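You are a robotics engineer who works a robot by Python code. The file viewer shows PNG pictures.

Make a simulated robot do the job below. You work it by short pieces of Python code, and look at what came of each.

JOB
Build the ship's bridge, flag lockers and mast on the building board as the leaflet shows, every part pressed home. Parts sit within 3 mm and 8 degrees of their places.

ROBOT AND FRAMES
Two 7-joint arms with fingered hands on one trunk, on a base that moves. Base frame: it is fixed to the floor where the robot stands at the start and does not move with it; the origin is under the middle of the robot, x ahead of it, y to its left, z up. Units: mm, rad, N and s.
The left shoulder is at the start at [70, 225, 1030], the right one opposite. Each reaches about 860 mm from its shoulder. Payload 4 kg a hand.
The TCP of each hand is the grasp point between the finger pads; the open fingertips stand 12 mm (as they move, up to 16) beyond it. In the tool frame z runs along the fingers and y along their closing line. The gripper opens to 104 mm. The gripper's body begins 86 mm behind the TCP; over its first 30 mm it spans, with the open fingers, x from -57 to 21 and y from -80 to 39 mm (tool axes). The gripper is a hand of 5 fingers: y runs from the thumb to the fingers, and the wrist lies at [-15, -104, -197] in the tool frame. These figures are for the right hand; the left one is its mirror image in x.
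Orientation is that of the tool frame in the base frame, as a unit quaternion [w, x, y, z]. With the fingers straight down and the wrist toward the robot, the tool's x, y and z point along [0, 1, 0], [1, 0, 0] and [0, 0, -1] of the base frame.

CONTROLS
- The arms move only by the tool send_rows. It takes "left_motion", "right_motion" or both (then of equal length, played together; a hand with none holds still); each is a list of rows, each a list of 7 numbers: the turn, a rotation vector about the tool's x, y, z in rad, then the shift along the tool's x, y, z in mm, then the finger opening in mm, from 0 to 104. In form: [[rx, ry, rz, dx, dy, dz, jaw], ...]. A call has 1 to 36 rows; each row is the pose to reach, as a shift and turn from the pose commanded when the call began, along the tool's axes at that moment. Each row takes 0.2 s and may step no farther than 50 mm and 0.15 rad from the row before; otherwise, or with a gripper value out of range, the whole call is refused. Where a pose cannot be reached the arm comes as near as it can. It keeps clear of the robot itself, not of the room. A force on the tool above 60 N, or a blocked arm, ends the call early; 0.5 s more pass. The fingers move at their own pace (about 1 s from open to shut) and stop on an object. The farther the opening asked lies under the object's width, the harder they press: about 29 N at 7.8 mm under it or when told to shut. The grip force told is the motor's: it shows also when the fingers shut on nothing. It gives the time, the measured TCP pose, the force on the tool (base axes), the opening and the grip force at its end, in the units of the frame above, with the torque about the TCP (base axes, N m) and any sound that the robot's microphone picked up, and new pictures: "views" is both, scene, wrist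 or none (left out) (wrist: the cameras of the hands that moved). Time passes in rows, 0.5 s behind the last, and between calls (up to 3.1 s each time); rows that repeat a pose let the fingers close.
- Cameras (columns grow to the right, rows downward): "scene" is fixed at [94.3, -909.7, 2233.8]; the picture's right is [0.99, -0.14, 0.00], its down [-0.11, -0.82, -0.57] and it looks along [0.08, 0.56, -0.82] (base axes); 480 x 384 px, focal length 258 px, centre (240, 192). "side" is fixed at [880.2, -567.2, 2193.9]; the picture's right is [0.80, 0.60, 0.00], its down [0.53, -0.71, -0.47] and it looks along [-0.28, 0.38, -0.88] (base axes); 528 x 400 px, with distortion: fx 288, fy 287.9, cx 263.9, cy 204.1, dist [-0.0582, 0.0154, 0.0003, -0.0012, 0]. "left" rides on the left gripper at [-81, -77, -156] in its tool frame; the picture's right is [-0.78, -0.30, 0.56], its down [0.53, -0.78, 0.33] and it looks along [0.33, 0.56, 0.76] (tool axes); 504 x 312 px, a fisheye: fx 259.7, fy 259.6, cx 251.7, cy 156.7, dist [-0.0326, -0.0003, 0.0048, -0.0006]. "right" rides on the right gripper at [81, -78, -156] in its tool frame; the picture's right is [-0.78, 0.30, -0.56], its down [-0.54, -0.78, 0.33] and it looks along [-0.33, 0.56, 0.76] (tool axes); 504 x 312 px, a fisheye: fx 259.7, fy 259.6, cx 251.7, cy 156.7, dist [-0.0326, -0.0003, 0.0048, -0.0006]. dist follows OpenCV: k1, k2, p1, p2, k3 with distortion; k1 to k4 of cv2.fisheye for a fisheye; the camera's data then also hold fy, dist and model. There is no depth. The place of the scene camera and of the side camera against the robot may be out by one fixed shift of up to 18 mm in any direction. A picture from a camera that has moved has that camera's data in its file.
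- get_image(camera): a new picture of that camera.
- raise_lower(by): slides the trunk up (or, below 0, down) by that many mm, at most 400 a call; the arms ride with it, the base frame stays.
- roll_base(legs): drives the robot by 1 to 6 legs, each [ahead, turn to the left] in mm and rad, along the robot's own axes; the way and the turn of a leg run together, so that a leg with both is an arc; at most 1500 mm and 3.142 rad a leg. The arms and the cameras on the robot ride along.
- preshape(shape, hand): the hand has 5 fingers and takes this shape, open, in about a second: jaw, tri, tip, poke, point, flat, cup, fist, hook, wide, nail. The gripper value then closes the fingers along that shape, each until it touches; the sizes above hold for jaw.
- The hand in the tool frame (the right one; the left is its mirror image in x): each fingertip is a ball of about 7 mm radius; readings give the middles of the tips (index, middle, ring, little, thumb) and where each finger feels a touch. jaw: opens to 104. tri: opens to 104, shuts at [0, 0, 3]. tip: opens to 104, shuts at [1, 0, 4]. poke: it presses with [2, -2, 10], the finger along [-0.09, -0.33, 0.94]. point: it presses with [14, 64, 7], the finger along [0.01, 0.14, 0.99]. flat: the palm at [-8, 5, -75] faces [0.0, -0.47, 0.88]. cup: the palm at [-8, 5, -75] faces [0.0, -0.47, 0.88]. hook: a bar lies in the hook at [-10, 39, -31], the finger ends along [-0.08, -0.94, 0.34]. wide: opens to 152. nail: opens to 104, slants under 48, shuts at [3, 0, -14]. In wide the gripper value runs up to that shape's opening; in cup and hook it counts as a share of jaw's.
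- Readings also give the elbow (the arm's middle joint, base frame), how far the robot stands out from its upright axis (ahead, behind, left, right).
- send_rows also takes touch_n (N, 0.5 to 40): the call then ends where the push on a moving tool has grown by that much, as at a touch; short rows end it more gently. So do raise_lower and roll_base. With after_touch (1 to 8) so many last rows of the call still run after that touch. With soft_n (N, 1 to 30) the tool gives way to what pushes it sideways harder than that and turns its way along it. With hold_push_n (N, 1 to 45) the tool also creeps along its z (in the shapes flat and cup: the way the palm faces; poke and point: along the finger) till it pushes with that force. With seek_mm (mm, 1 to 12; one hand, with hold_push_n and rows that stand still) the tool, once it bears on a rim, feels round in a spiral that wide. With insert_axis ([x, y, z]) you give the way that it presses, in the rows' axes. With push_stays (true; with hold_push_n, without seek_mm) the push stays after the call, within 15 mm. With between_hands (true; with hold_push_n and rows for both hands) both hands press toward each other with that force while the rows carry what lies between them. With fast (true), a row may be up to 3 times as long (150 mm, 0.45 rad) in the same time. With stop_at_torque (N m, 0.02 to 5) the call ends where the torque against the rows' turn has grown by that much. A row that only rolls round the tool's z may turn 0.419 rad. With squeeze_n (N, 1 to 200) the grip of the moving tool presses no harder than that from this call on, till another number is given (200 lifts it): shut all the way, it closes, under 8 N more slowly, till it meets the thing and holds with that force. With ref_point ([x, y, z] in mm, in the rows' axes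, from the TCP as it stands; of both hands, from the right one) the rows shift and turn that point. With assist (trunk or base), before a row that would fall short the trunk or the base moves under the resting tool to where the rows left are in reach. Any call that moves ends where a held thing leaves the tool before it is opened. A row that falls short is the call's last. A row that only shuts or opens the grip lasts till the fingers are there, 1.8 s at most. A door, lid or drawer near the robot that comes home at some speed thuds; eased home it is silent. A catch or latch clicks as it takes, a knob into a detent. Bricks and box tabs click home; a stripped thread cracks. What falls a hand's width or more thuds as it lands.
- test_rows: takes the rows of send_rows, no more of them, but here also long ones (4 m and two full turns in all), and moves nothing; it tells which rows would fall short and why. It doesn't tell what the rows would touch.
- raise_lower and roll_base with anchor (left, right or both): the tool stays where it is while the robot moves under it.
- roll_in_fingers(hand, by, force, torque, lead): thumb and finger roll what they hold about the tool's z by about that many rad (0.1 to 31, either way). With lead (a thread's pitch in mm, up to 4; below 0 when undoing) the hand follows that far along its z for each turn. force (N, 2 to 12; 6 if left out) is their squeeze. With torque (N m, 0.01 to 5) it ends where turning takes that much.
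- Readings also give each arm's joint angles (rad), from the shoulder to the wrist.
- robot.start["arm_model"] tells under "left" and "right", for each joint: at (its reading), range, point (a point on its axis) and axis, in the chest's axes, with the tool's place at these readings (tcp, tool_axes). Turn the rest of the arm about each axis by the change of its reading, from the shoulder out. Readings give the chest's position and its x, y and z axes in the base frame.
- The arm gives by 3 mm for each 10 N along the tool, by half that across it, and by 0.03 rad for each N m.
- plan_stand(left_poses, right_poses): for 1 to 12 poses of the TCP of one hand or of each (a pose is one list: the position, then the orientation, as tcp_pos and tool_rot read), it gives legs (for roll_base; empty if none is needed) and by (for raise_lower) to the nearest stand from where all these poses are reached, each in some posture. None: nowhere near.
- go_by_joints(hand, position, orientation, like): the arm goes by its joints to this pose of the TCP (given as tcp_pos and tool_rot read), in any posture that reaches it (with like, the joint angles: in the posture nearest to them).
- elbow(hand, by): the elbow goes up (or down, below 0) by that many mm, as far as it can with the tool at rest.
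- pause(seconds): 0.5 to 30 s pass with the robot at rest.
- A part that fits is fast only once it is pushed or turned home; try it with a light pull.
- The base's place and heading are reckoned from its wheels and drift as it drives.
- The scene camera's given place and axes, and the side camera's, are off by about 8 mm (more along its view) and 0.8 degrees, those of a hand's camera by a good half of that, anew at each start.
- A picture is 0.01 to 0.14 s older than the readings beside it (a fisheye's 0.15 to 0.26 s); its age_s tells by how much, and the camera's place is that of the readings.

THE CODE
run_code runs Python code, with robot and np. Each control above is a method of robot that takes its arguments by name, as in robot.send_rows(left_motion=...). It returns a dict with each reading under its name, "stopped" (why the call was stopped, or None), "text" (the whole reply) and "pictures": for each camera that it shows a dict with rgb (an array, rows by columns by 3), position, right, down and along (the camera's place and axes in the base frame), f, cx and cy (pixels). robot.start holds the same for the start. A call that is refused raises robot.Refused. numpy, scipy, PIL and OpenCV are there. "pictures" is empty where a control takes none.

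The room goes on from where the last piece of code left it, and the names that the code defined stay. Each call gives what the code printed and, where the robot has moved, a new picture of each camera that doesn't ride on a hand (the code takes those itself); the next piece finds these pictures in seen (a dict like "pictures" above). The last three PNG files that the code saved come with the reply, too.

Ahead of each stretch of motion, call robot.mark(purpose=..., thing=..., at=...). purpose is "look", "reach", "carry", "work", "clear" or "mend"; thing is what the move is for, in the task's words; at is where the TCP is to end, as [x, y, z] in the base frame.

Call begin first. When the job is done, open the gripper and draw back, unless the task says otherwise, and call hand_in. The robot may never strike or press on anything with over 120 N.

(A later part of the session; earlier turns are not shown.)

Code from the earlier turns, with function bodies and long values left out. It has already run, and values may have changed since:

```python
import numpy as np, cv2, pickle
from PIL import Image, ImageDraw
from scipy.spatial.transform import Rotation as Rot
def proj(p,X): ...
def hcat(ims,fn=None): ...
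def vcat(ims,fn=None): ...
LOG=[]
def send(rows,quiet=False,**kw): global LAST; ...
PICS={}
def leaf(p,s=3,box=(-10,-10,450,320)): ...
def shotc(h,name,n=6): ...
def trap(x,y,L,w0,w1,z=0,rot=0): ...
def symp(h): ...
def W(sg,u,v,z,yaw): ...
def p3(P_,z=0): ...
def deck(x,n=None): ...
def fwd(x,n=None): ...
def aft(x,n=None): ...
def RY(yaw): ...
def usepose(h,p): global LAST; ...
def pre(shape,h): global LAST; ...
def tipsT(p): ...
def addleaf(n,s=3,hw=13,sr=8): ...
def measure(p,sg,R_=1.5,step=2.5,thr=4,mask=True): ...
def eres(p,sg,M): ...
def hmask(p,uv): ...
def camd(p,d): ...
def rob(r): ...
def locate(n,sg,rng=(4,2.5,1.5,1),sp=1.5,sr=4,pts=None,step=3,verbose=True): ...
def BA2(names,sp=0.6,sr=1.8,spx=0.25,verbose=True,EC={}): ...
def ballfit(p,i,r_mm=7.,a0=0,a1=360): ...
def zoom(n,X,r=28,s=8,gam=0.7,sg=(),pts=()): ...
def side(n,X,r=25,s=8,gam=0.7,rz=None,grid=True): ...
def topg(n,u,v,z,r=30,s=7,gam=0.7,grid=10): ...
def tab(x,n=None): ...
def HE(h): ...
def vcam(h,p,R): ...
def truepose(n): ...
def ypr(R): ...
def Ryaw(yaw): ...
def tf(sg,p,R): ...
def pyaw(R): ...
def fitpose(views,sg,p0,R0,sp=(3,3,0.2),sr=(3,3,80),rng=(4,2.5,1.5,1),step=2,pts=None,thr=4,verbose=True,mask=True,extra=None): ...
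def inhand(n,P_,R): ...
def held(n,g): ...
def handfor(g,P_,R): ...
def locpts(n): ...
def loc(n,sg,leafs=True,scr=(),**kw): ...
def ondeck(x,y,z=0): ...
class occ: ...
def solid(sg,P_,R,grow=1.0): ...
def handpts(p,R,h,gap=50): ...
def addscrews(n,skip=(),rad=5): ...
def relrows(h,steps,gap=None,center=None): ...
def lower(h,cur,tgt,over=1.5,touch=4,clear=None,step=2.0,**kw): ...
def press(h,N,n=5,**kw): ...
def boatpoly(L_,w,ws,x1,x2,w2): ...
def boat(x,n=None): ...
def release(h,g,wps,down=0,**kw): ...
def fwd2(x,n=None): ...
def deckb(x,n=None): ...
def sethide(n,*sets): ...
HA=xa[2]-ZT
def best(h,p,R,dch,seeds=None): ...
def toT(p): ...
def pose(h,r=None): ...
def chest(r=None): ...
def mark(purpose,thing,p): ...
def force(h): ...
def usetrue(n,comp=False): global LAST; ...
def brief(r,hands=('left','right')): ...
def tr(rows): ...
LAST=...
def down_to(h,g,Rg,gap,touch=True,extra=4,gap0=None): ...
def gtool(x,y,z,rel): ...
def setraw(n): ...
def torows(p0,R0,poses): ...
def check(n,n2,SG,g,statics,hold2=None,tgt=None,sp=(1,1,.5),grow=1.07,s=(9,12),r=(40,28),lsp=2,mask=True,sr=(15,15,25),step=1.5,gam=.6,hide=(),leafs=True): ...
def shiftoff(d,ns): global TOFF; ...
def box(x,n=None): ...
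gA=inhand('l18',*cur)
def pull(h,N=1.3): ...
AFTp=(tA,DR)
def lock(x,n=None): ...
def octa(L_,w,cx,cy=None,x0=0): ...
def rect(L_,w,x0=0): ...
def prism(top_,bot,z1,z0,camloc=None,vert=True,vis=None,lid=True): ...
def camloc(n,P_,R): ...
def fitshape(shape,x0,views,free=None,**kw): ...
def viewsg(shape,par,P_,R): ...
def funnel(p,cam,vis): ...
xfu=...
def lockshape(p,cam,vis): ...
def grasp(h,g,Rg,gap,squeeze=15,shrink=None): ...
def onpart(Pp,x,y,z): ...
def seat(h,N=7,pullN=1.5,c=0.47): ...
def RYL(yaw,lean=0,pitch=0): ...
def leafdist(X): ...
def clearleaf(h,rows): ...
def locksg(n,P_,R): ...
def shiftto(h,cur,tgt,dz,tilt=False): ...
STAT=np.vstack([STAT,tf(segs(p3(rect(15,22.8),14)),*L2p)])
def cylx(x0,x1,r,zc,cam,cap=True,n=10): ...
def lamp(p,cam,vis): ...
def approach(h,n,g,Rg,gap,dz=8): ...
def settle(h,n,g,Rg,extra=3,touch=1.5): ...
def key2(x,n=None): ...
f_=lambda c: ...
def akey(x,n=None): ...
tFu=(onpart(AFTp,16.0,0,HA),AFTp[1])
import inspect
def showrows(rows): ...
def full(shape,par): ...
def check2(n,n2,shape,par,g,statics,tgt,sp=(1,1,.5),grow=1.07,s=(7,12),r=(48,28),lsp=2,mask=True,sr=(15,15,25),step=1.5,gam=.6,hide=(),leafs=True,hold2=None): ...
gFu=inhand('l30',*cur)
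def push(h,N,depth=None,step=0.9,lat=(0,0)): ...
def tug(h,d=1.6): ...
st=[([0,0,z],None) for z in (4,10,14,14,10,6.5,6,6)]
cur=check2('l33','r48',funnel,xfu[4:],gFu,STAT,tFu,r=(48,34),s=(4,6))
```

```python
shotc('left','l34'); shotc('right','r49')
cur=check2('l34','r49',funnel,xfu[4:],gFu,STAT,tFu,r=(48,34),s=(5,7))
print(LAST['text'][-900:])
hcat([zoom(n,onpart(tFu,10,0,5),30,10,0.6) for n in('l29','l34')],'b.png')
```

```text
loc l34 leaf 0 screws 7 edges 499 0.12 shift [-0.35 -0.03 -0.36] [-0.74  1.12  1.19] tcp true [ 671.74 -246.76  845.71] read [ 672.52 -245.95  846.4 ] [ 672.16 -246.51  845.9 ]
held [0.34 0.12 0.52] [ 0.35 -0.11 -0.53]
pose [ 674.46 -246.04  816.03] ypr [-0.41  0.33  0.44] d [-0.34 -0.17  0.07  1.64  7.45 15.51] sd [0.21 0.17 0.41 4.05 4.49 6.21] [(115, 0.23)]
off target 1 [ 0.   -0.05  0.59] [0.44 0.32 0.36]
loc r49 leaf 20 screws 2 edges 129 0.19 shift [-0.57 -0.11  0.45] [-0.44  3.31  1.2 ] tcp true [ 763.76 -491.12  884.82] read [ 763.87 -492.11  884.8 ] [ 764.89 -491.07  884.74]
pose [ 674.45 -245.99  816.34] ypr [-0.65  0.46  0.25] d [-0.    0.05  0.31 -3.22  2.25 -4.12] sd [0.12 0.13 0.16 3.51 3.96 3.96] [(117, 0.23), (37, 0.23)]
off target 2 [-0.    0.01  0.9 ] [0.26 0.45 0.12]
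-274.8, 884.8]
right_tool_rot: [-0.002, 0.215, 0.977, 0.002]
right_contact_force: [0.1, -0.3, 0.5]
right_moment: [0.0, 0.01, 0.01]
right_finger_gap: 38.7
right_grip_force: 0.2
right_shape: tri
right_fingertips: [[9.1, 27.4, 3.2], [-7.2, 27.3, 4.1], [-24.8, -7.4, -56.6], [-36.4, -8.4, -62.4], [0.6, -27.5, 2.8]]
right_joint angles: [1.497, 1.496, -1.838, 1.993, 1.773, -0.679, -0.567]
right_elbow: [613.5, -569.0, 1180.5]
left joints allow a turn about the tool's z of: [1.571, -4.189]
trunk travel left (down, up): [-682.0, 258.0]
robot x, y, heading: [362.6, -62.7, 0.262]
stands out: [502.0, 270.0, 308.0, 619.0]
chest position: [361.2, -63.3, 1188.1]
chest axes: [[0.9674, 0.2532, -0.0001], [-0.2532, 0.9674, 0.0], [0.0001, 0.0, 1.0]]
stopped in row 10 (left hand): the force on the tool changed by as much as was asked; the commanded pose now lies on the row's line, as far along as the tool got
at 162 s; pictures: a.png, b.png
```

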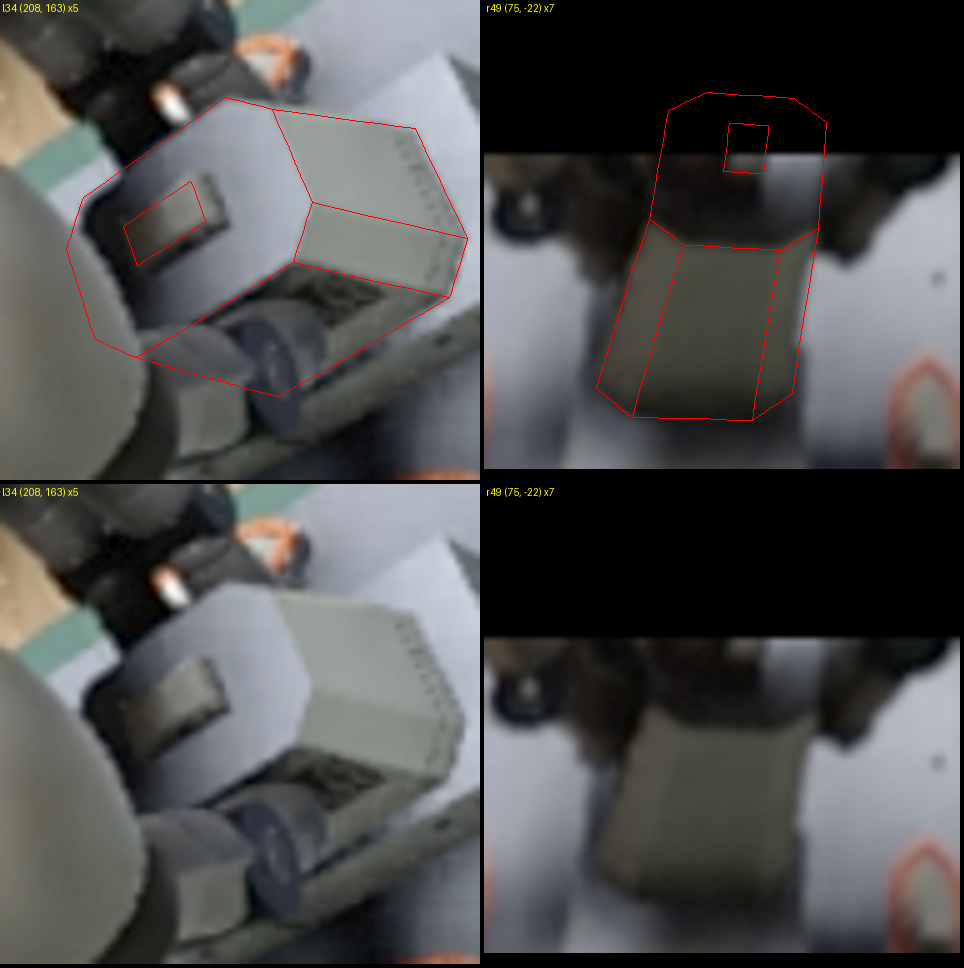

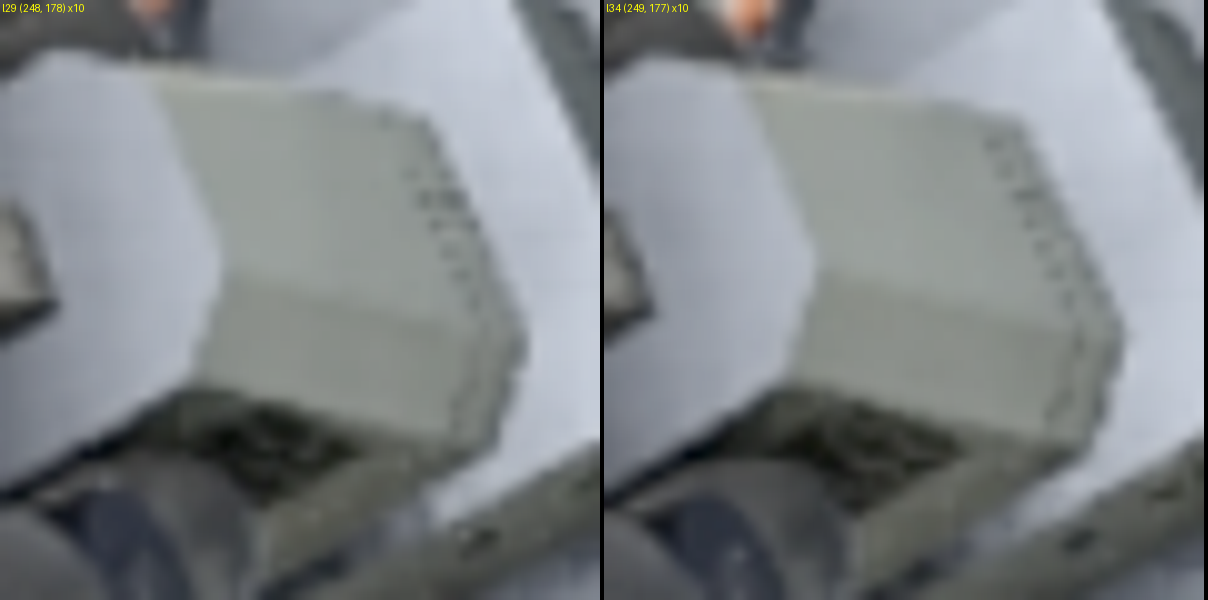

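```python
r=press('left',16,n=6)
```

```text
t 163.3 stopped  
  left T [ 673.37 -245.87  845.  ] ypr [177.62  -0.07   1.38] F [ 3.48  1.75 17.6 ] Fm [ 2.28  1.91 12.39] gap 25.3 grip 17.8 q [1.283, -0.019, -1.672, 1.386, 1.944, -1.536, -1.803] 
   touch [[-8.1, 13.3, 3.7], [7.1, 13.3, 4.1], None, None, [0.3, -17.6, 2.7]]
moved [ 0.85  0.08 -1.4 ]
at 163 s; pictures: scene, side
```

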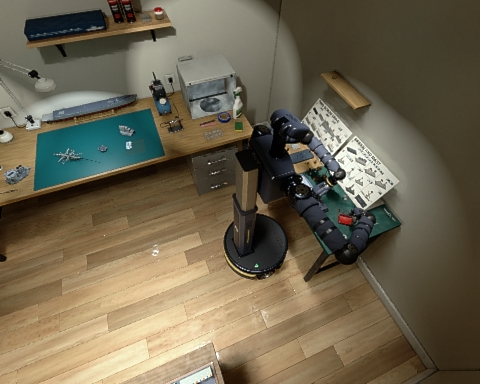

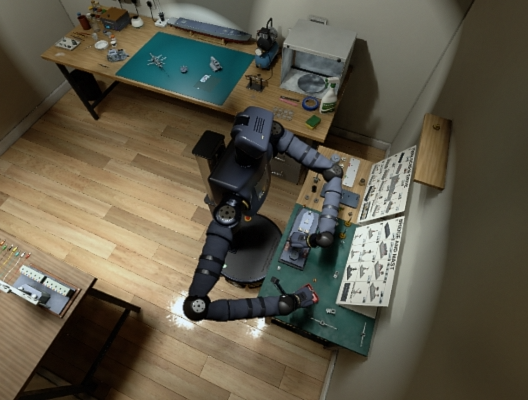

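```python
r=send(relrows('left',[([0,0,z],None) for z in (3.5,6.5,7,7,7)]))
```

```text
t 164.4 stopped  
  left T [ 672.47 -247.28  845.2 ] ypr [177.62  -0.14   1.29] F [1.44 3.03 1.1 ] Fm [1.38 2.02 0.99] gap 24.8 grip 17.7 q [1.283, -0.019, -1.669, 1.386, 1.946, -1.541, -1.799] 
   touch [[-8.0, 13.2, 3.7], [7.9, 13.2, 4.1], None, None, [-0.3, -16.4, 3.3]]
at 164 s; pictures: scene, side
```

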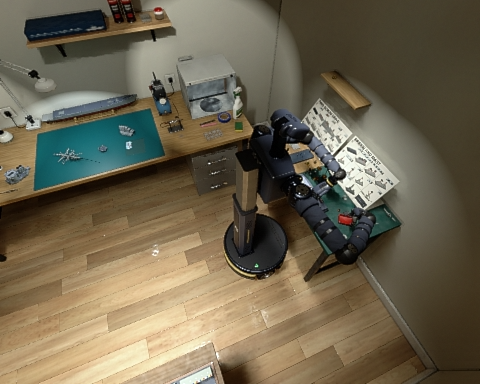

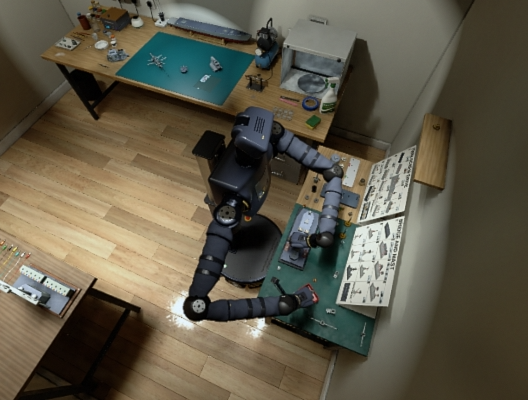

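```python
r=tug('left',1.8)
```

```text
t 165.3 stopped  
  left T [ 673.46 -247.45  847.6 ] ypr [177.62  -0.14   1.29] F [1.4  2.11 0.3 ] Fm [1.42 1.49 0.06] gap 24.6 grip 18.1 q [1.285, -0.021, -1.667, 1.388, 1.946, -1.541, -1.796] 
   touch [[-7.6, 12.9, 4.5], [7.8, 12.9, 3.9], None, None, [0.1, -17.3, 3.0]]
rose [ 0.99 -0.17  2.4 ]
at 165 s; pictures: scene, side
```

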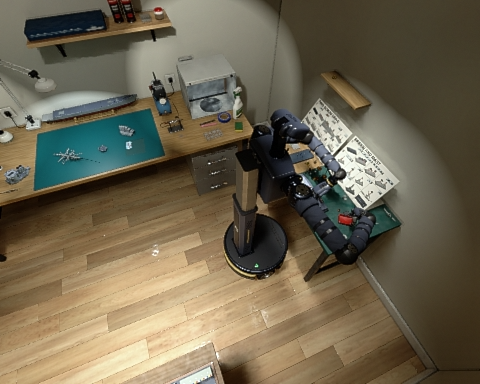

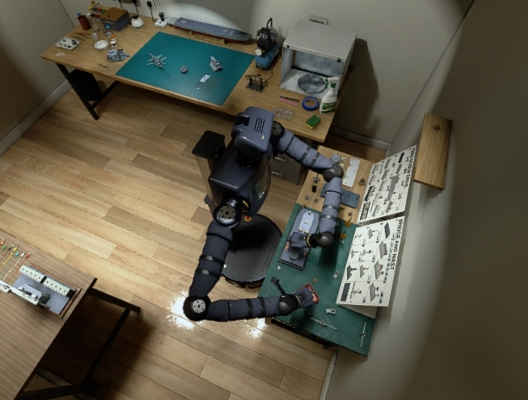

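```python
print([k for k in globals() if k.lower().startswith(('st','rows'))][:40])
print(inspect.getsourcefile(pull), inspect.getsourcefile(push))
i=[k for k,t in enumerate(LOG) if t.startswith('time: 51.9')][0]
print(LOG[i][-500:])
shotc('left','l35'); shotc('right','r50')
cur=check2('l35','r50',funnel,xfu[4:],gFu,STAT,tFu,r=(48,34),s=(4,6))
a=[PICS[n]['rgb'][0:110,40:170].astype(float) for n in('r41','r44','r45','r49','r50')]
hcat([Image.fromarray(np.clip(128+4*(x-a[0]),0,255).astype(np.uint8)).resize((390,330),Image.BICUBIC) for x in a[1:]],'b.png')
```

```text
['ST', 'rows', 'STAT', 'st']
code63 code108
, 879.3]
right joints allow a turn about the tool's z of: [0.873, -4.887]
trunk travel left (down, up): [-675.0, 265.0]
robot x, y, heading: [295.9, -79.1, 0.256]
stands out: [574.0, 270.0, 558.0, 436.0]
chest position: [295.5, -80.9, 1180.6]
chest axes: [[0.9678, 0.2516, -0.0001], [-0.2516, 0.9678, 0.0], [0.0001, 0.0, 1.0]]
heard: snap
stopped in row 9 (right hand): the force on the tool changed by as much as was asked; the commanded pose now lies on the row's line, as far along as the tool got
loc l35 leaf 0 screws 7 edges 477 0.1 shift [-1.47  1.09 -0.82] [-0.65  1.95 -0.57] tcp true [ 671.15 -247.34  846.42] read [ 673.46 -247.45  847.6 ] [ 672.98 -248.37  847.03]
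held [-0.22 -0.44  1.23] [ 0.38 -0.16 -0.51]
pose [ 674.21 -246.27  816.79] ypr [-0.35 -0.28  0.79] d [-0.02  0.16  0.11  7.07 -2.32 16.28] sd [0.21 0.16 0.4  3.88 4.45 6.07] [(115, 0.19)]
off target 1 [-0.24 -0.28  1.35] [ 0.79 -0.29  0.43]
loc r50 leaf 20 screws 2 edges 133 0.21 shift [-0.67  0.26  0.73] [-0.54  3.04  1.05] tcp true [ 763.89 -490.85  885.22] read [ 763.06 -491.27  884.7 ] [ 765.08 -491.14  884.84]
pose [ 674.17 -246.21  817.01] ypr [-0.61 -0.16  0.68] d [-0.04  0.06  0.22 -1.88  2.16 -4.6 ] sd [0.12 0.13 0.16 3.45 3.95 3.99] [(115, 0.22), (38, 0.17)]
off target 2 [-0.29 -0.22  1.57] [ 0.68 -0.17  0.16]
at 165 s; pictures: a.png, b.png
```

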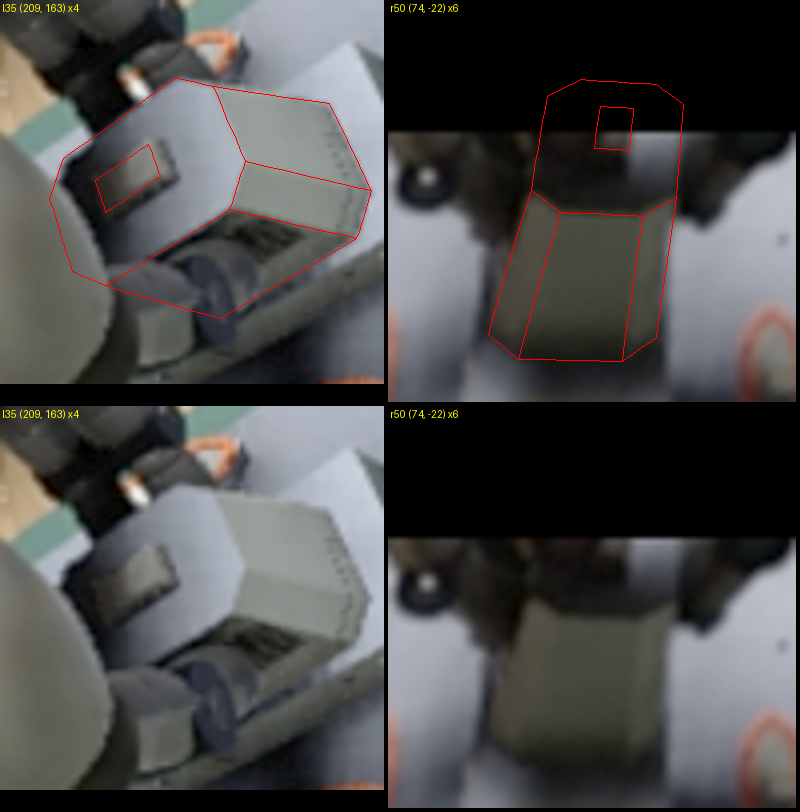

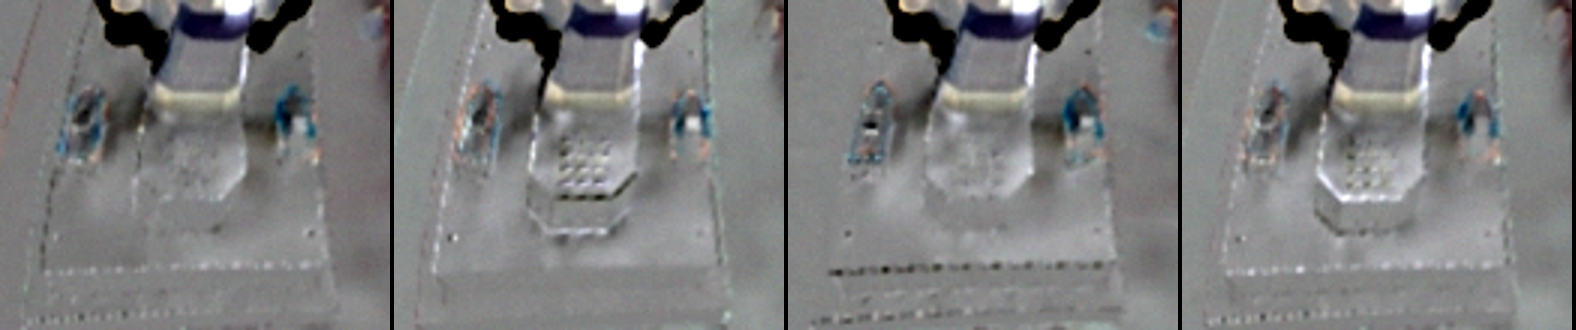

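```python
ST_=np.asarray(STAT); loc_=(ST_-AFTp[0])@AFTp[1]
isA=[i for i,s in enumerate(loc_) if np.all(np.abs(s[:,2]-HA)<1) and np.all(np.abs(s[:,1])<30) and np.all(np.abs(s[:,0])<65)]
print(isA,loc_[isA].round(1))
key=[i for i,s in enumerate(loc_) if np.all(s[:,2]-HA>2) and np.all(np.abs(s[:,1])<15) and np.all(np.abs(s[:,0])<40)]; print(key)
ST0=np.array([s for i,s in enumerate(ST_) if i not in isA+key]); SGA=loc_[isA]
for nl,nr in [('l26','r41'),('l27','r42'),('l28','r43'),('l29','r44'),('l30','r45'),('l31','r46'),('l32','r47'),('l33','r48'),('l34','r49'),('l35','r50')]:
    So=solid(full(funnel,xfu[4:]),*held(nl,gFu),1.1); hp_=handpts(*truepose(nl),'left',25)
    with occ(nl,So),occ(nr,So,*hp_):
        for n in(nl,nr): locate(n,ST0,pts=locpts(n) or None,rng=(1.5,1),verbose=False)
        P_=fitpose([nl,nr],SGA,*AFTp,sp=(2,2,2),sr=(30,30,30),rng=(2.5,1.5,1),verbose=False)
    print(nl,P_[0]-AFTp[0],np.degrees(Rot.from_matrix(P_[1]@AFTp[1].T).as_rotvec()))
hcat([zoom(n,AFTp[0]+[0,0,10],50,4,0.6) for n in('r41','r45','r48','r50')],'a.png')
hcat([zoom(n,AFTp[0]+[0,30,15],60,4,0.6) for n in('l26','l30','l33')],'b.png')
```

```text
[38, 39, 40, 41, 42, 43] [[[ 51.7  21.1  22. ]
  [-40.   21.1  22. ]]

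 [[-40.   21.1  22. ]
  [-51.7  11.3  22. ]]

 [[-51.7  11.3  22. ]
  [-51.7 -11.3  22. ]]

 [[-51.7 -11.3  22. ]
  [-40.  -21.1  22. ]]

 [[-40.  -21.1  22. ]
  [ 51.7 -21.1  22. ]]

 [[ 51.7 -21.1  22. ]
  [ 51.7  21.1  22. ]]]
[44, 45, 46, 47]
l26 [-0.04 -0.9   0.18] [-0.94 -0.08 -0.15]
l27 [-0.12 -1.07  0.04] [-1.14  0.   -0.09]
l28 [ 0.12 -0.67  0.23] [-0.45  0.04 -0.12]
l29 [ 0.06 -0.74  0.35] [-0.72 -0.01 -0.21]
l30 [-0.15 -1.28  2.32] [-0.25 -0.94  0.42]
l31 [-0.16 -0.61  0.04] [-0.67  0.04  0.24]
l32 [-0.47 -1.18  1.59] [-1.26  0.22  0.09]
l33 [ 0.51 -0.29  2.85] [-0.83  0.42 -0.39]
l34 [-0.26 -1.17  0.06] [-0.86  0.12  0.31]
l35 [-0.07 -1.07  0.99] [-0.41 -0.69  0.27]
at 165 s; pictures: a.png, b.png
```

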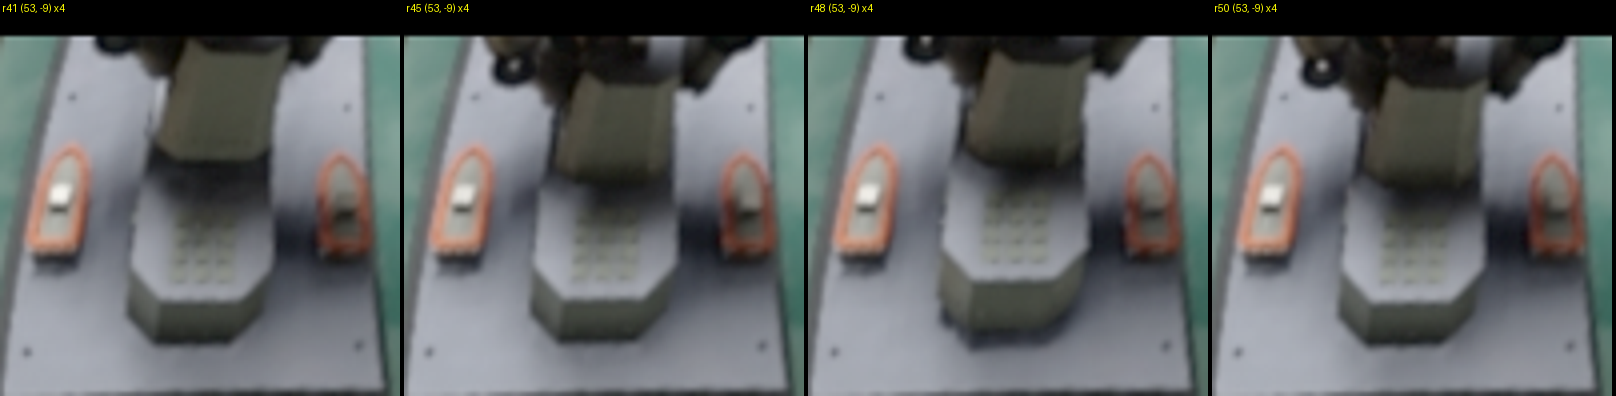

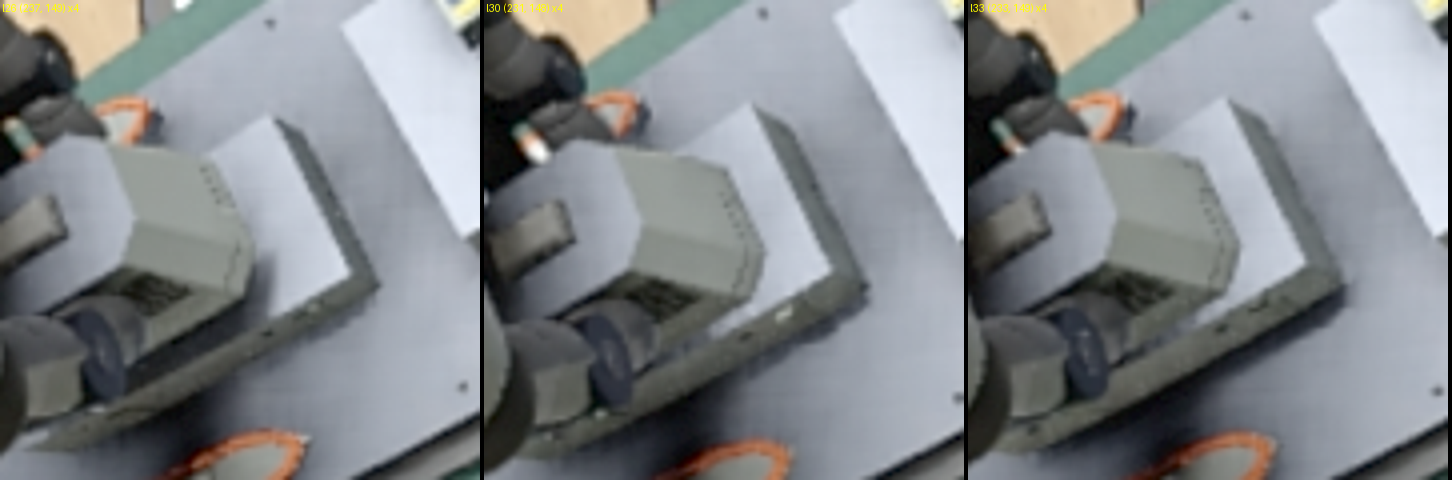

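```python
import linecache
mark('mend','aft deckhouse',pose('left')[0]-[0,0,2])
r=press('left',27,n=9)
```

```text
t 167.4 stopped  
  left T [ 673.26 -247.39  843.4 ] ypr [177.3   -0.25   1.52] F [ 3.07  5.59 27.  ] Fm [ 2.79  5.09 21.08] gap 26.9 grip 18.2 q [1.272, -0.024, -1.667, 1.375, 1.937, -1.545, -1.808] 
   touch [[-8.1, 12.9, 3.8], [9.0, 12.0, 3.3], None, None, [-1.6, -18.1, 3.2]]
moved [-0.19  0.05 -4.2 ]
at 167 s; pictures: scene, side
```

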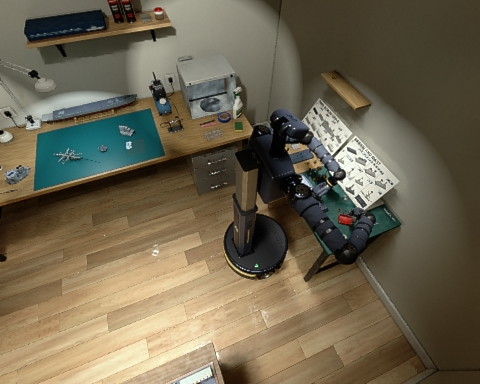

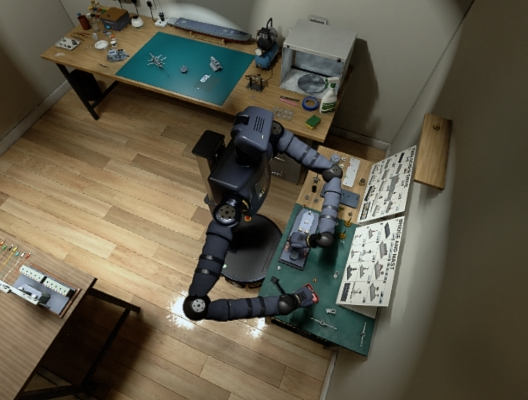

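```python
print('gA',gA); hp,hR=handfor(gA,*AFTp); print(hp,ypr(hR),AFTp[0])
for n in('l19','l20'): print(n,truepose(n)[0],ypr(truepose(n)[1]),PICS[n]['gap'],PICS[n]['tips'])
print(((np.asarray(STAT)[:38].reshape(-1,3)-AFTp[0])@AFTp[1]).round(0)[::2].tolist())
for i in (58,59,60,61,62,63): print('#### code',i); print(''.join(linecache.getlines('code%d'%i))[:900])
hcat([Image.fromarray(PICS[n]['rgb']).resize((1008,624),Image.BICUBIC) for n in('l20',)],'a.png')
```

```text
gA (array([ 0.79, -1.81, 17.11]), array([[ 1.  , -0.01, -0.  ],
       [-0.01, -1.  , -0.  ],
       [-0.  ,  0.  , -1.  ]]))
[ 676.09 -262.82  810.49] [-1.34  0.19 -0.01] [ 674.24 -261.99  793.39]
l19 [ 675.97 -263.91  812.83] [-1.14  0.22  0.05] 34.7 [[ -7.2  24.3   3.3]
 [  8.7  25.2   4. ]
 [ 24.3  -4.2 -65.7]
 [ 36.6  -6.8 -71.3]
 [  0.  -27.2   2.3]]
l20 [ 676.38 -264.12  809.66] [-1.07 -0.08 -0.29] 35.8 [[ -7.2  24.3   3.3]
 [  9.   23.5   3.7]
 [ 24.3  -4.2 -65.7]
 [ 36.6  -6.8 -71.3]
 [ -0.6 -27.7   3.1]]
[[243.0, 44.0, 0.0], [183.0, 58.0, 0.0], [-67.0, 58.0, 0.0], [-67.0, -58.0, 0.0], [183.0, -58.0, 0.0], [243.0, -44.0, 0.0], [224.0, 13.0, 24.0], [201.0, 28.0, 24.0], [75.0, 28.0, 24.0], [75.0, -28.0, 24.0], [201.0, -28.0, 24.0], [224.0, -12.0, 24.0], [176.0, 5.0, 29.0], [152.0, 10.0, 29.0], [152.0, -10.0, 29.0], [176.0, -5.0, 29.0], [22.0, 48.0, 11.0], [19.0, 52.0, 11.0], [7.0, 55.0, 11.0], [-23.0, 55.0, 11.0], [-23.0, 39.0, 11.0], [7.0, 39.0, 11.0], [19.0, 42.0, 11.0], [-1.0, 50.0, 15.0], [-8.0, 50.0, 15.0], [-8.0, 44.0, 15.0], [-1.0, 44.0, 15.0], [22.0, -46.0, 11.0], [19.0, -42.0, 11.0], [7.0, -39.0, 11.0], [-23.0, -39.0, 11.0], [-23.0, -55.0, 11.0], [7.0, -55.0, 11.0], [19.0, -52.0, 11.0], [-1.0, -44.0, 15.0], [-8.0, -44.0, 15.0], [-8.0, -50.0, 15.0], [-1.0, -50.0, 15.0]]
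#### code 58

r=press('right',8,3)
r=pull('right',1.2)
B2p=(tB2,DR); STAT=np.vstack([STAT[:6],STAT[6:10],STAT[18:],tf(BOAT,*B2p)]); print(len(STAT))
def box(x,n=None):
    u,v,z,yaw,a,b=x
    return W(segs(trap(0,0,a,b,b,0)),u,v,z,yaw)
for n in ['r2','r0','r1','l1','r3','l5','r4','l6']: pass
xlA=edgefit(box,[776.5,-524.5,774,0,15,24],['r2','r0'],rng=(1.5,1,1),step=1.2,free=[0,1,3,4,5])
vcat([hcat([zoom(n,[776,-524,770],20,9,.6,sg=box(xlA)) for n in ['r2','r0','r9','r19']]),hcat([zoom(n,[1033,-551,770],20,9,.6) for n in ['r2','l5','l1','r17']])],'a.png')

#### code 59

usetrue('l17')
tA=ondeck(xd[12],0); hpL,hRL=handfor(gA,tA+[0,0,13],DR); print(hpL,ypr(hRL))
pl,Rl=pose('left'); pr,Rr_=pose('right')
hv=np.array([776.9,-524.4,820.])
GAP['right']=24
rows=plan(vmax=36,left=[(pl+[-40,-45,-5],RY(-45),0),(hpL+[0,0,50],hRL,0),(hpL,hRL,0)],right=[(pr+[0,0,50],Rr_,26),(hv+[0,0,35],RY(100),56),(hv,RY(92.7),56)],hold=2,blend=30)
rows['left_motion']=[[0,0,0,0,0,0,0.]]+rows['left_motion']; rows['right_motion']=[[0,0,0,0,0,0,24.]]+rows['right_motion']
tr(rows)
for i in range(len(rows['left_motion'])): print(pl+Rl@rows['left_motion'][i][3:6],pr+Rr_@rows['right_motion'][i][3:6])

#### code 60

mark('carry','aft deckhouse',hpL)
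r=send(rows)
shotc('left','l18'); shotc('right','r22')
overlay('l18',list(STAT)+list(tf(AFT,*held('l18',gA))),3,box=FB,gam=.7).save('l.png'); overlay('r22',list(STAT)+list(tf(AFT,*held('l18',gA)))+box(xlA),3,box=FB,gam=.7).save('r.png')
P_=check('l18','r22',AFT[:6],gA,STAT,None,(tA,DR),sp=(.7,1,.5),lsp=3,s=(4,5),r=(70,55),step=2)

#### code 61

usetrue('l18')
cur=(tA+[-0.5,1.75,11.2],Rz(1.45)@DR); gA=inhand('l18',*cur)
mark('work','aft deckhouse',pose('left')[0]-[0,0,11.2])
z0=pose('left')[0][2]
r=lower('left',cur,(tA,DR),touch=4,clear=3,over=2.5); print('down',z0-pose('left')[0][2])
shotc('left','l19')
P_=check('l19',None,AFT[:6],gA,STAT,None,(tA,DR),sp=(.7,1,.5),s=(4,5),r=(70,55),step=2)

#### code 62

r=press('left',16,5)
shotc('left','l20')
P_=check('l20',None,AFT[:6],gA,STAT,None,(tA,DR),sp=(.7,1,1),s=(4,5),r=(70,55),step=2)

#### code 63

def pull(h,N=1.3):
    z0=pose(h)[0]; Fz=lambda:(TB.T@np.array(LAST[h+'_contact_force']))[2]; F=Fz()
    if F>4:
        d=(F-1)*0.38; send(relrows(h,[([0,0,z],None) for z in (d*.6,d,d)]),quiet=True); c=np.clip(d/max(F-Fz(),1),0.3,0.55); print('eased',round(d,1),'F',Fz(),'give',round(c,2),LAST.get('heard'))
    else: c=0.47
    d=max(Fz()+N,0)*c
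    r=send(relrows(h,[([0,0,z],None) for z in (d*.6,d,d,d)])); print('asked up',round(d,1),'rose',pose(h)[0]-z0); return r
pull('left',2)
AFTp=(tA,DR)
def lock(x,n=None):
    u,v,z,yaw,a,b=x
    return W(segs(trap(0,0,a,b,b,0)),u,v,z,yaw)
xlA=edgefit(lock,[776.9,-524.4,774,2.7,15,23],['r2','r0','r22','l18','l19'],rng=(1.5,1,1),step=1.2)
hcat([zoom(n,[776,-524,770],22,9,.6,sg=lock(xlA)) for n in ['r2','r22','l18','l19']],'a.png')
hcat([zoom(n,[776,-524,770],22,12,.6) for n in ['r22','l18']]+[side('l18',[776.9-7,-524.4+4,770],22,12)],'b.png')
at 167 s; pictures: a.png
```

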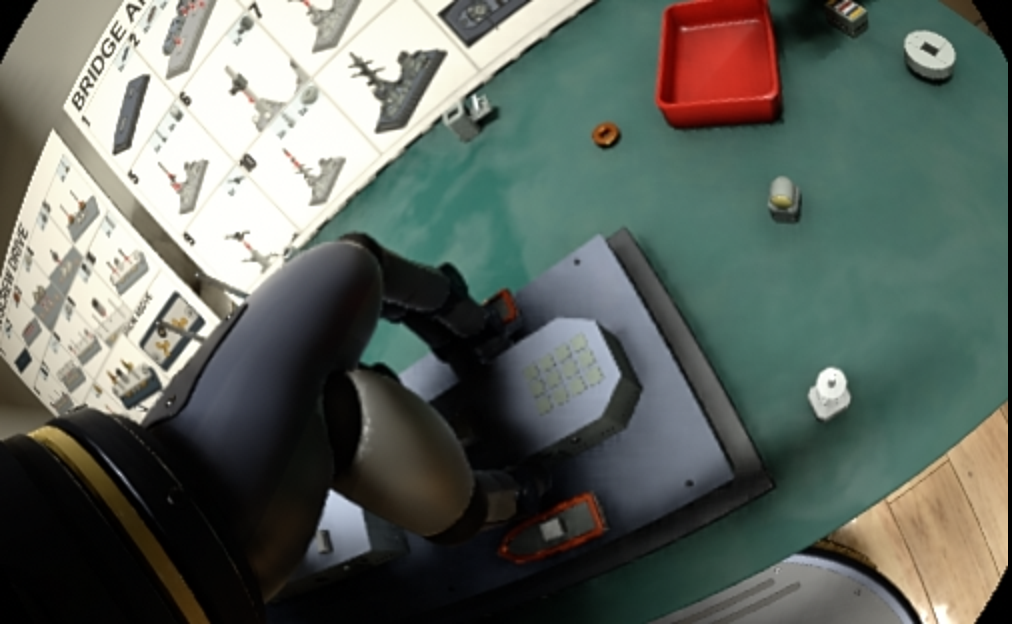

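```python
shotc('left','l36')
with occ('l36',solid(full(funnel,xfu[4:]),*tFu,1.1),solid(SGA,*AFTp,1.1)): loc('l36',ST0,sp=2)
p0,R0=usetrue('l36')
Rg=RY(179.2); gp=onpart(AFTp,-6,0,21)+Rg@[0,1.8,0]
pc=p0.copy(); pc[2]-=10.5   # where the arm is told to be, under 27 N
ps=[(p0+[0,0,-4.5],R0,0),(p0+[0,0,1],R0,0),(p0+[0,0,1],R0,48)]
a=p0+[0,0,1]
for s,t in [(.25,.1),(.6,.35),(.9,.65),(1,.9),(1,1),(1,1)]:
    Q=Rot.from_rotvec(Rot.from_matrix(Rg@R0.T).as_rotvec()*s).as_matrix()
    ps.append((np.r_[a[:2]+(gp-a)[:2]*s,a[2]+(gp[2]+1.5-a[2])*t],Q@R0,48))
rows={'left_motion':torows(pc,R0,ps)}; print(gp); tr(rows)
mark('mend','aft deckhouse',gp)
r=send(rows)
shotc('left','l37'); shotc('right','r51')
with occ('l37',solid(full(funnel,xfu[4:]),*tFu,1.1),solid(SGA,*AFTp,1.1)): loc('l37',ST0,sp=2)
hcat([zoom('l37',AFTp[0]+[0,0,20],70,5,.6),zoom('r51',AFTp[0]+[0,0,10],55,6,.6)],'a.png'); print(LAST['left_fingertips'])
```

```text
loc l36 leaf 0 screws 7 edges 466 0.12 shift [-0.74  1.3  -0.39] [-1.08  2.44  0.17] tcp true [ 670.69 -247.52  843.33] read [ 673.26 -247.39  843.4 ] [ 671.8  -248.63  843.41]
true l36 [ 670.69 -247.52  843.33] [177.39  -0.43   1.53]
[ 672.36 -267.96  814.39]
9 rows; every row is in reach
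t 170.1 stopped  
  left T [ 671.47 -270.01  814.5 ] ypr [179.18  -0.16  -0.02] F [ 0.01 -0.73  0.3 ] Fm  gap 48.5 grip 0.0 q [1.183, -0.099, -1.642, 1.251, 1.848, -1.562, -1.806] 
   touch None
loc l37 leaf 0 screws 5 edges 466 0.12 shift [-1.32  1.46  2.4 ] [ 0.09  2.74 -0.07] tcp true [ 670.57 -268.44  816.81] read [ 671.47 -270.01  814.5 ] [ 672.33 -269.93  814.19]
[[-8.3, 29.5, 2.8], [9.5, 30.6, 4.9], [25.0, -7.3, -55.1], [36.3, -7.8, -61.6], [-0.1, -32.2, 2.5]]
at 170 s; pictures: scene, side, a.png
```

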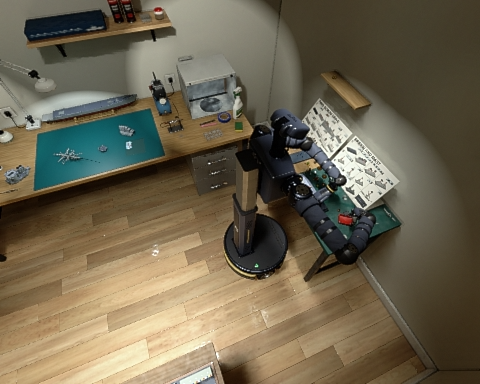

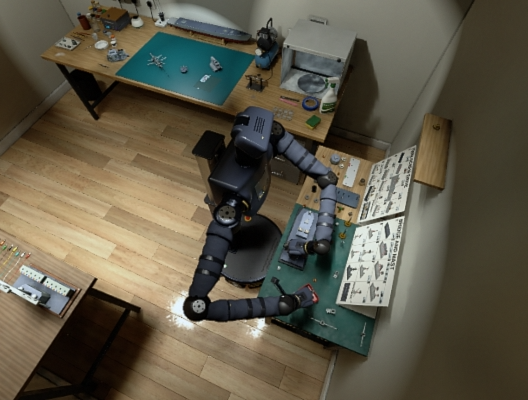

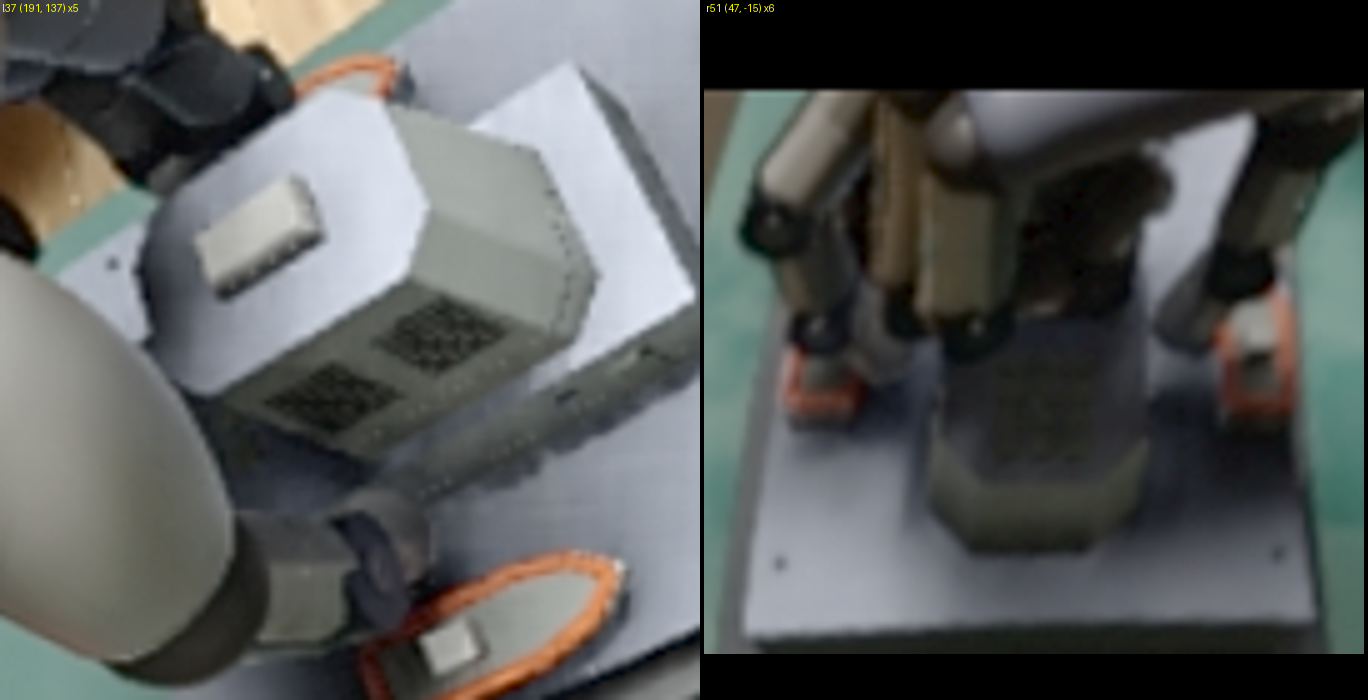

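```python
r=send(relrows('left',[([1.5,0,-1.5],None,44),([1.7,0,-3],None,40),([1.7,0,-3],None,0),([1.7,0,-3],None,0)]),squeeze_n=20)
r=press('left',16,n=6)
```

```text
t 171.5 stopped  HEARD snap
  left T [ 675.98 -267.92  812.7 ] ypr [179.18  -0.16  -0.02] F [ 1.79 -0.28  3.7 ] Fm [1.39 0.1  2.6 ] gap 37.4 grip 19.7 q [1.182, -0.101, -1.642, 1.236, 1.845, -1.566, -1.819] 
   touch [[-9.2, 21.9, 4.1], [8.2, 21.6, 2.8], None, None, [-0.2, -20.5, 3.3]]
t 172.9 stopped  
  left T [ 675.27 -268.25  810.9 ] ypr [179.18   0.05   0.25] F [ 0.9   1.41 16.9 ] Fm [ 2.16  1.26 13.33] gap 37.5 grip 20.1 q [1.178, -0.103, -1.641, 1.23, 1.843, -1.566, -1.824] 
   touch [[-8.1, 22.5, 3.5], [7.9, 22.1, 2.9], None, None, [-0.1, -20.2, 2.5]]
moved [-0.71 -0.33 -1.8 ]
at 173 s; pictures: scene, side
```

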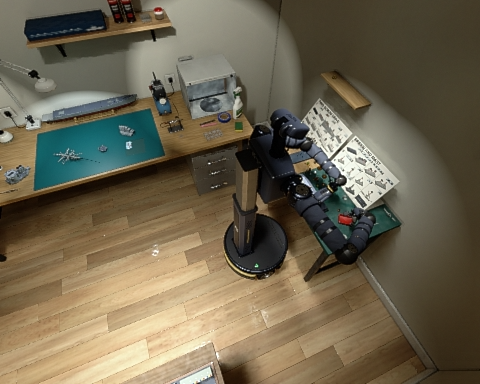

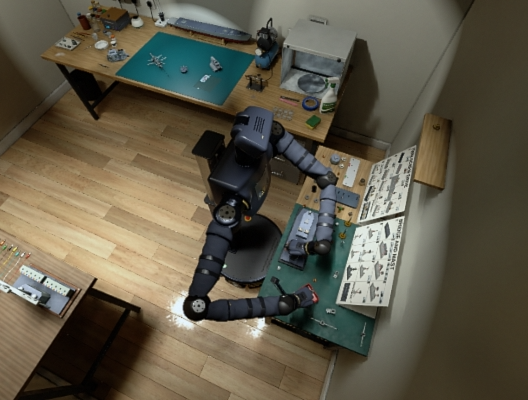

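```python
r=send(relrows('left',[([0,0,z],None) for z in (3.5,6.3,6.6,6.6,6.6)]))
F=force('left')[2]; print(F)
if F>-1.2: r=tug('left',min(2.5,(F+2)*0.45))
```

```text
t 174.0 stopped  
  left T [ 674.44 -268.23  811.2 ] ypr [179.18   0.07   0.09] F [ 2.94 -1.01  5.2 ] Fm [ 1.79 -0.08  4.77] gap 36.8 grip 20.2 q [1.178, -0.101, -1.639, 1.237, 1.841, -1.566, -1.817] 
   touch [[-9.5, 21.7, 4.1], [7.4, 20.9, 4.2], None, None, [-0.4, -20.2, 2.3]]
4.77
t 174.9 stopped  
  left T [ 674.58 -268.48  811.7 ] ypr [179.18  -0.09   0.07] F [ 0.83  2.68 -1.6 ] Fm [ 0.56  1.82 -0.79] gap 36.8 grip 20.2 q [1.178, -0.103, -1.637, 1.236, 1.841, -1.569, -1.817] 
   touch [[-8.6, 21.9, 4.0], [7.8, 22.1, 3.3], None, None, [-1.6, -20.7, 3.3]]
rose [ 0.14 -0.25  0.5 ]
at 175 s; pictures: scene, side
```

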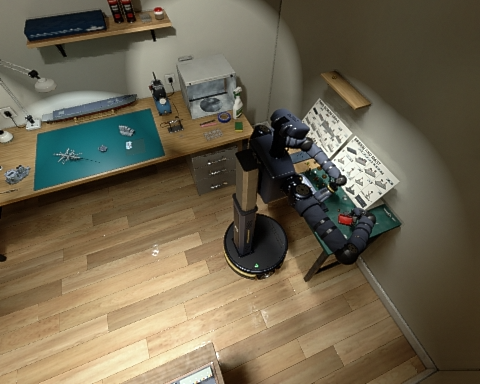

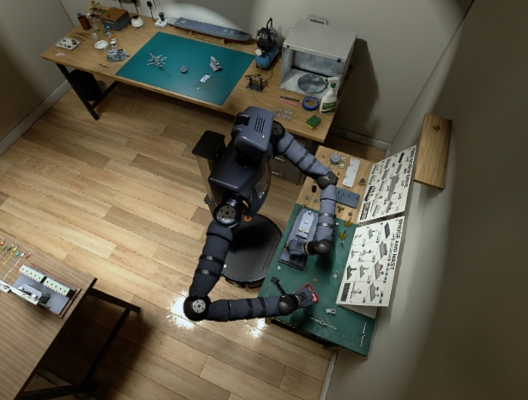

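```python
shotc('left','l38'); shotc('right','r52')
FUp=(onpart(AFTp,16.0,0,HA),AFTp[1])
def vis(X,names=None):
    out=[]
    for n,p in PICS.items():
        if 'hand' not in p: continue
        d=np.asarray(X,float)-p['position']
        if d@p['along']<0: continue
        uv=proj(p,np.asarray(X,float))
        if 8<uv[0]<496 and 8<uv[1]<304 and hmask(p,uv[None])[0]>3: out.append((n,int(np.linalg.norm(d)),np.round(p['position']).astype(int).tolist()))
    return sorted(out,key=lambda t:t[1])
for nm,X in dict(bridge=(715,405,790),wheel=(700,295,770),mast=(650,220,800),cap=(655,135,765),dome=(815,-20,770)).items(): print(nm,vis(X)[:14])
```

```text
bridge [('l0', 588, [514, 13, 1180]), ('r29', 688, [613, -235, 1023])]
wheel [('r26', 581, [604, -233, 996]), ('r25', 583, [607, -232, 1001]), ('r31', 588, [610, -234, 1012]), ('r24', 589, [603, -237, 1005]), ('r30', 589, [610, -234, 1015]), ('r29', 593, [613, -235, 1023])]
mast [('r25', 496, [607, -232, 1001]), ('r24', 502, [603, -237, 1005]), ('r31', 502, [610, -234, 1012]), ('r30', 503, [610, -234, 1015]), ('r29', 507, [613, -235, 1023])]
cap [('r40', 253, [600, 35, 992]), ('r39', 258, [599, 35, 996]), ('r37', 261, [601, 36, 1001]), ('r38', 261, [601, 36, 1001]), ('r36', 265, [604, 34, 1005]), ('l7', 301, [676, 111, 1065]), ('l8', 301, [677, 110, 1065]), ('l10', 301, [677, 112, 1065]), ('l9', 302, [675, 109, 1065]), ('l24', 306, [676, 110, 1070]), ('l23', 307, [676, 108, 1071]), ('l25', 307, [675, 109, 1070]), ('r26', 437, [604, -233, 996]), ('r25', 439, [607, -232, 1001])]
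dome [('l22', 223, [685, -35, 952]), ('l21', 268, [688, -34, 1006]), ('r7', 298, [597, -31, 973]), ('r8', 298, [597, -31, 974]), ('r6', 300, [597, -31, 977]), ('r5', 307, [598, -30, 987]), ('l14', 309, [733, 11, 1066]), ('l15', 311, [730, 11, 1068]), ('l16', 311, [730, 11, 1068]), ('l17', 311, [730, 11, 1068]), ('r40', 313, [600, 35, 992]), ('r39', 317, [599, 35, 996]), ('r36', 320, [604, 34, 1005]), ('r37', 320, [601, 36, 1001])]
at 175 s; pictures: none, as the robot has not moved
```

```python
def big(n,s=2,gam=0.8): return Image.fromarray((255*(PICS[n]['rgb']/255.)**gam).astype(np.uint8)).resize((int(504*s),int(312*s)),Image.BICUBIC)
vcat([hcat([big('l0',1.6),big('r29',1.6)]),hcat([big('r36',1.6),big('l23',1.6)])],'a.png')
hcat([zoom('l0',(690,320,790),55,7,.7),zoom('r29',(690,320,790),45,8,.7)],'b.png')
Image.fromarray(leaf(PICS['l3'],3.6)).save('c.png')
```

```text
at 175 s; pictures: a.png, b.png, c.png
```

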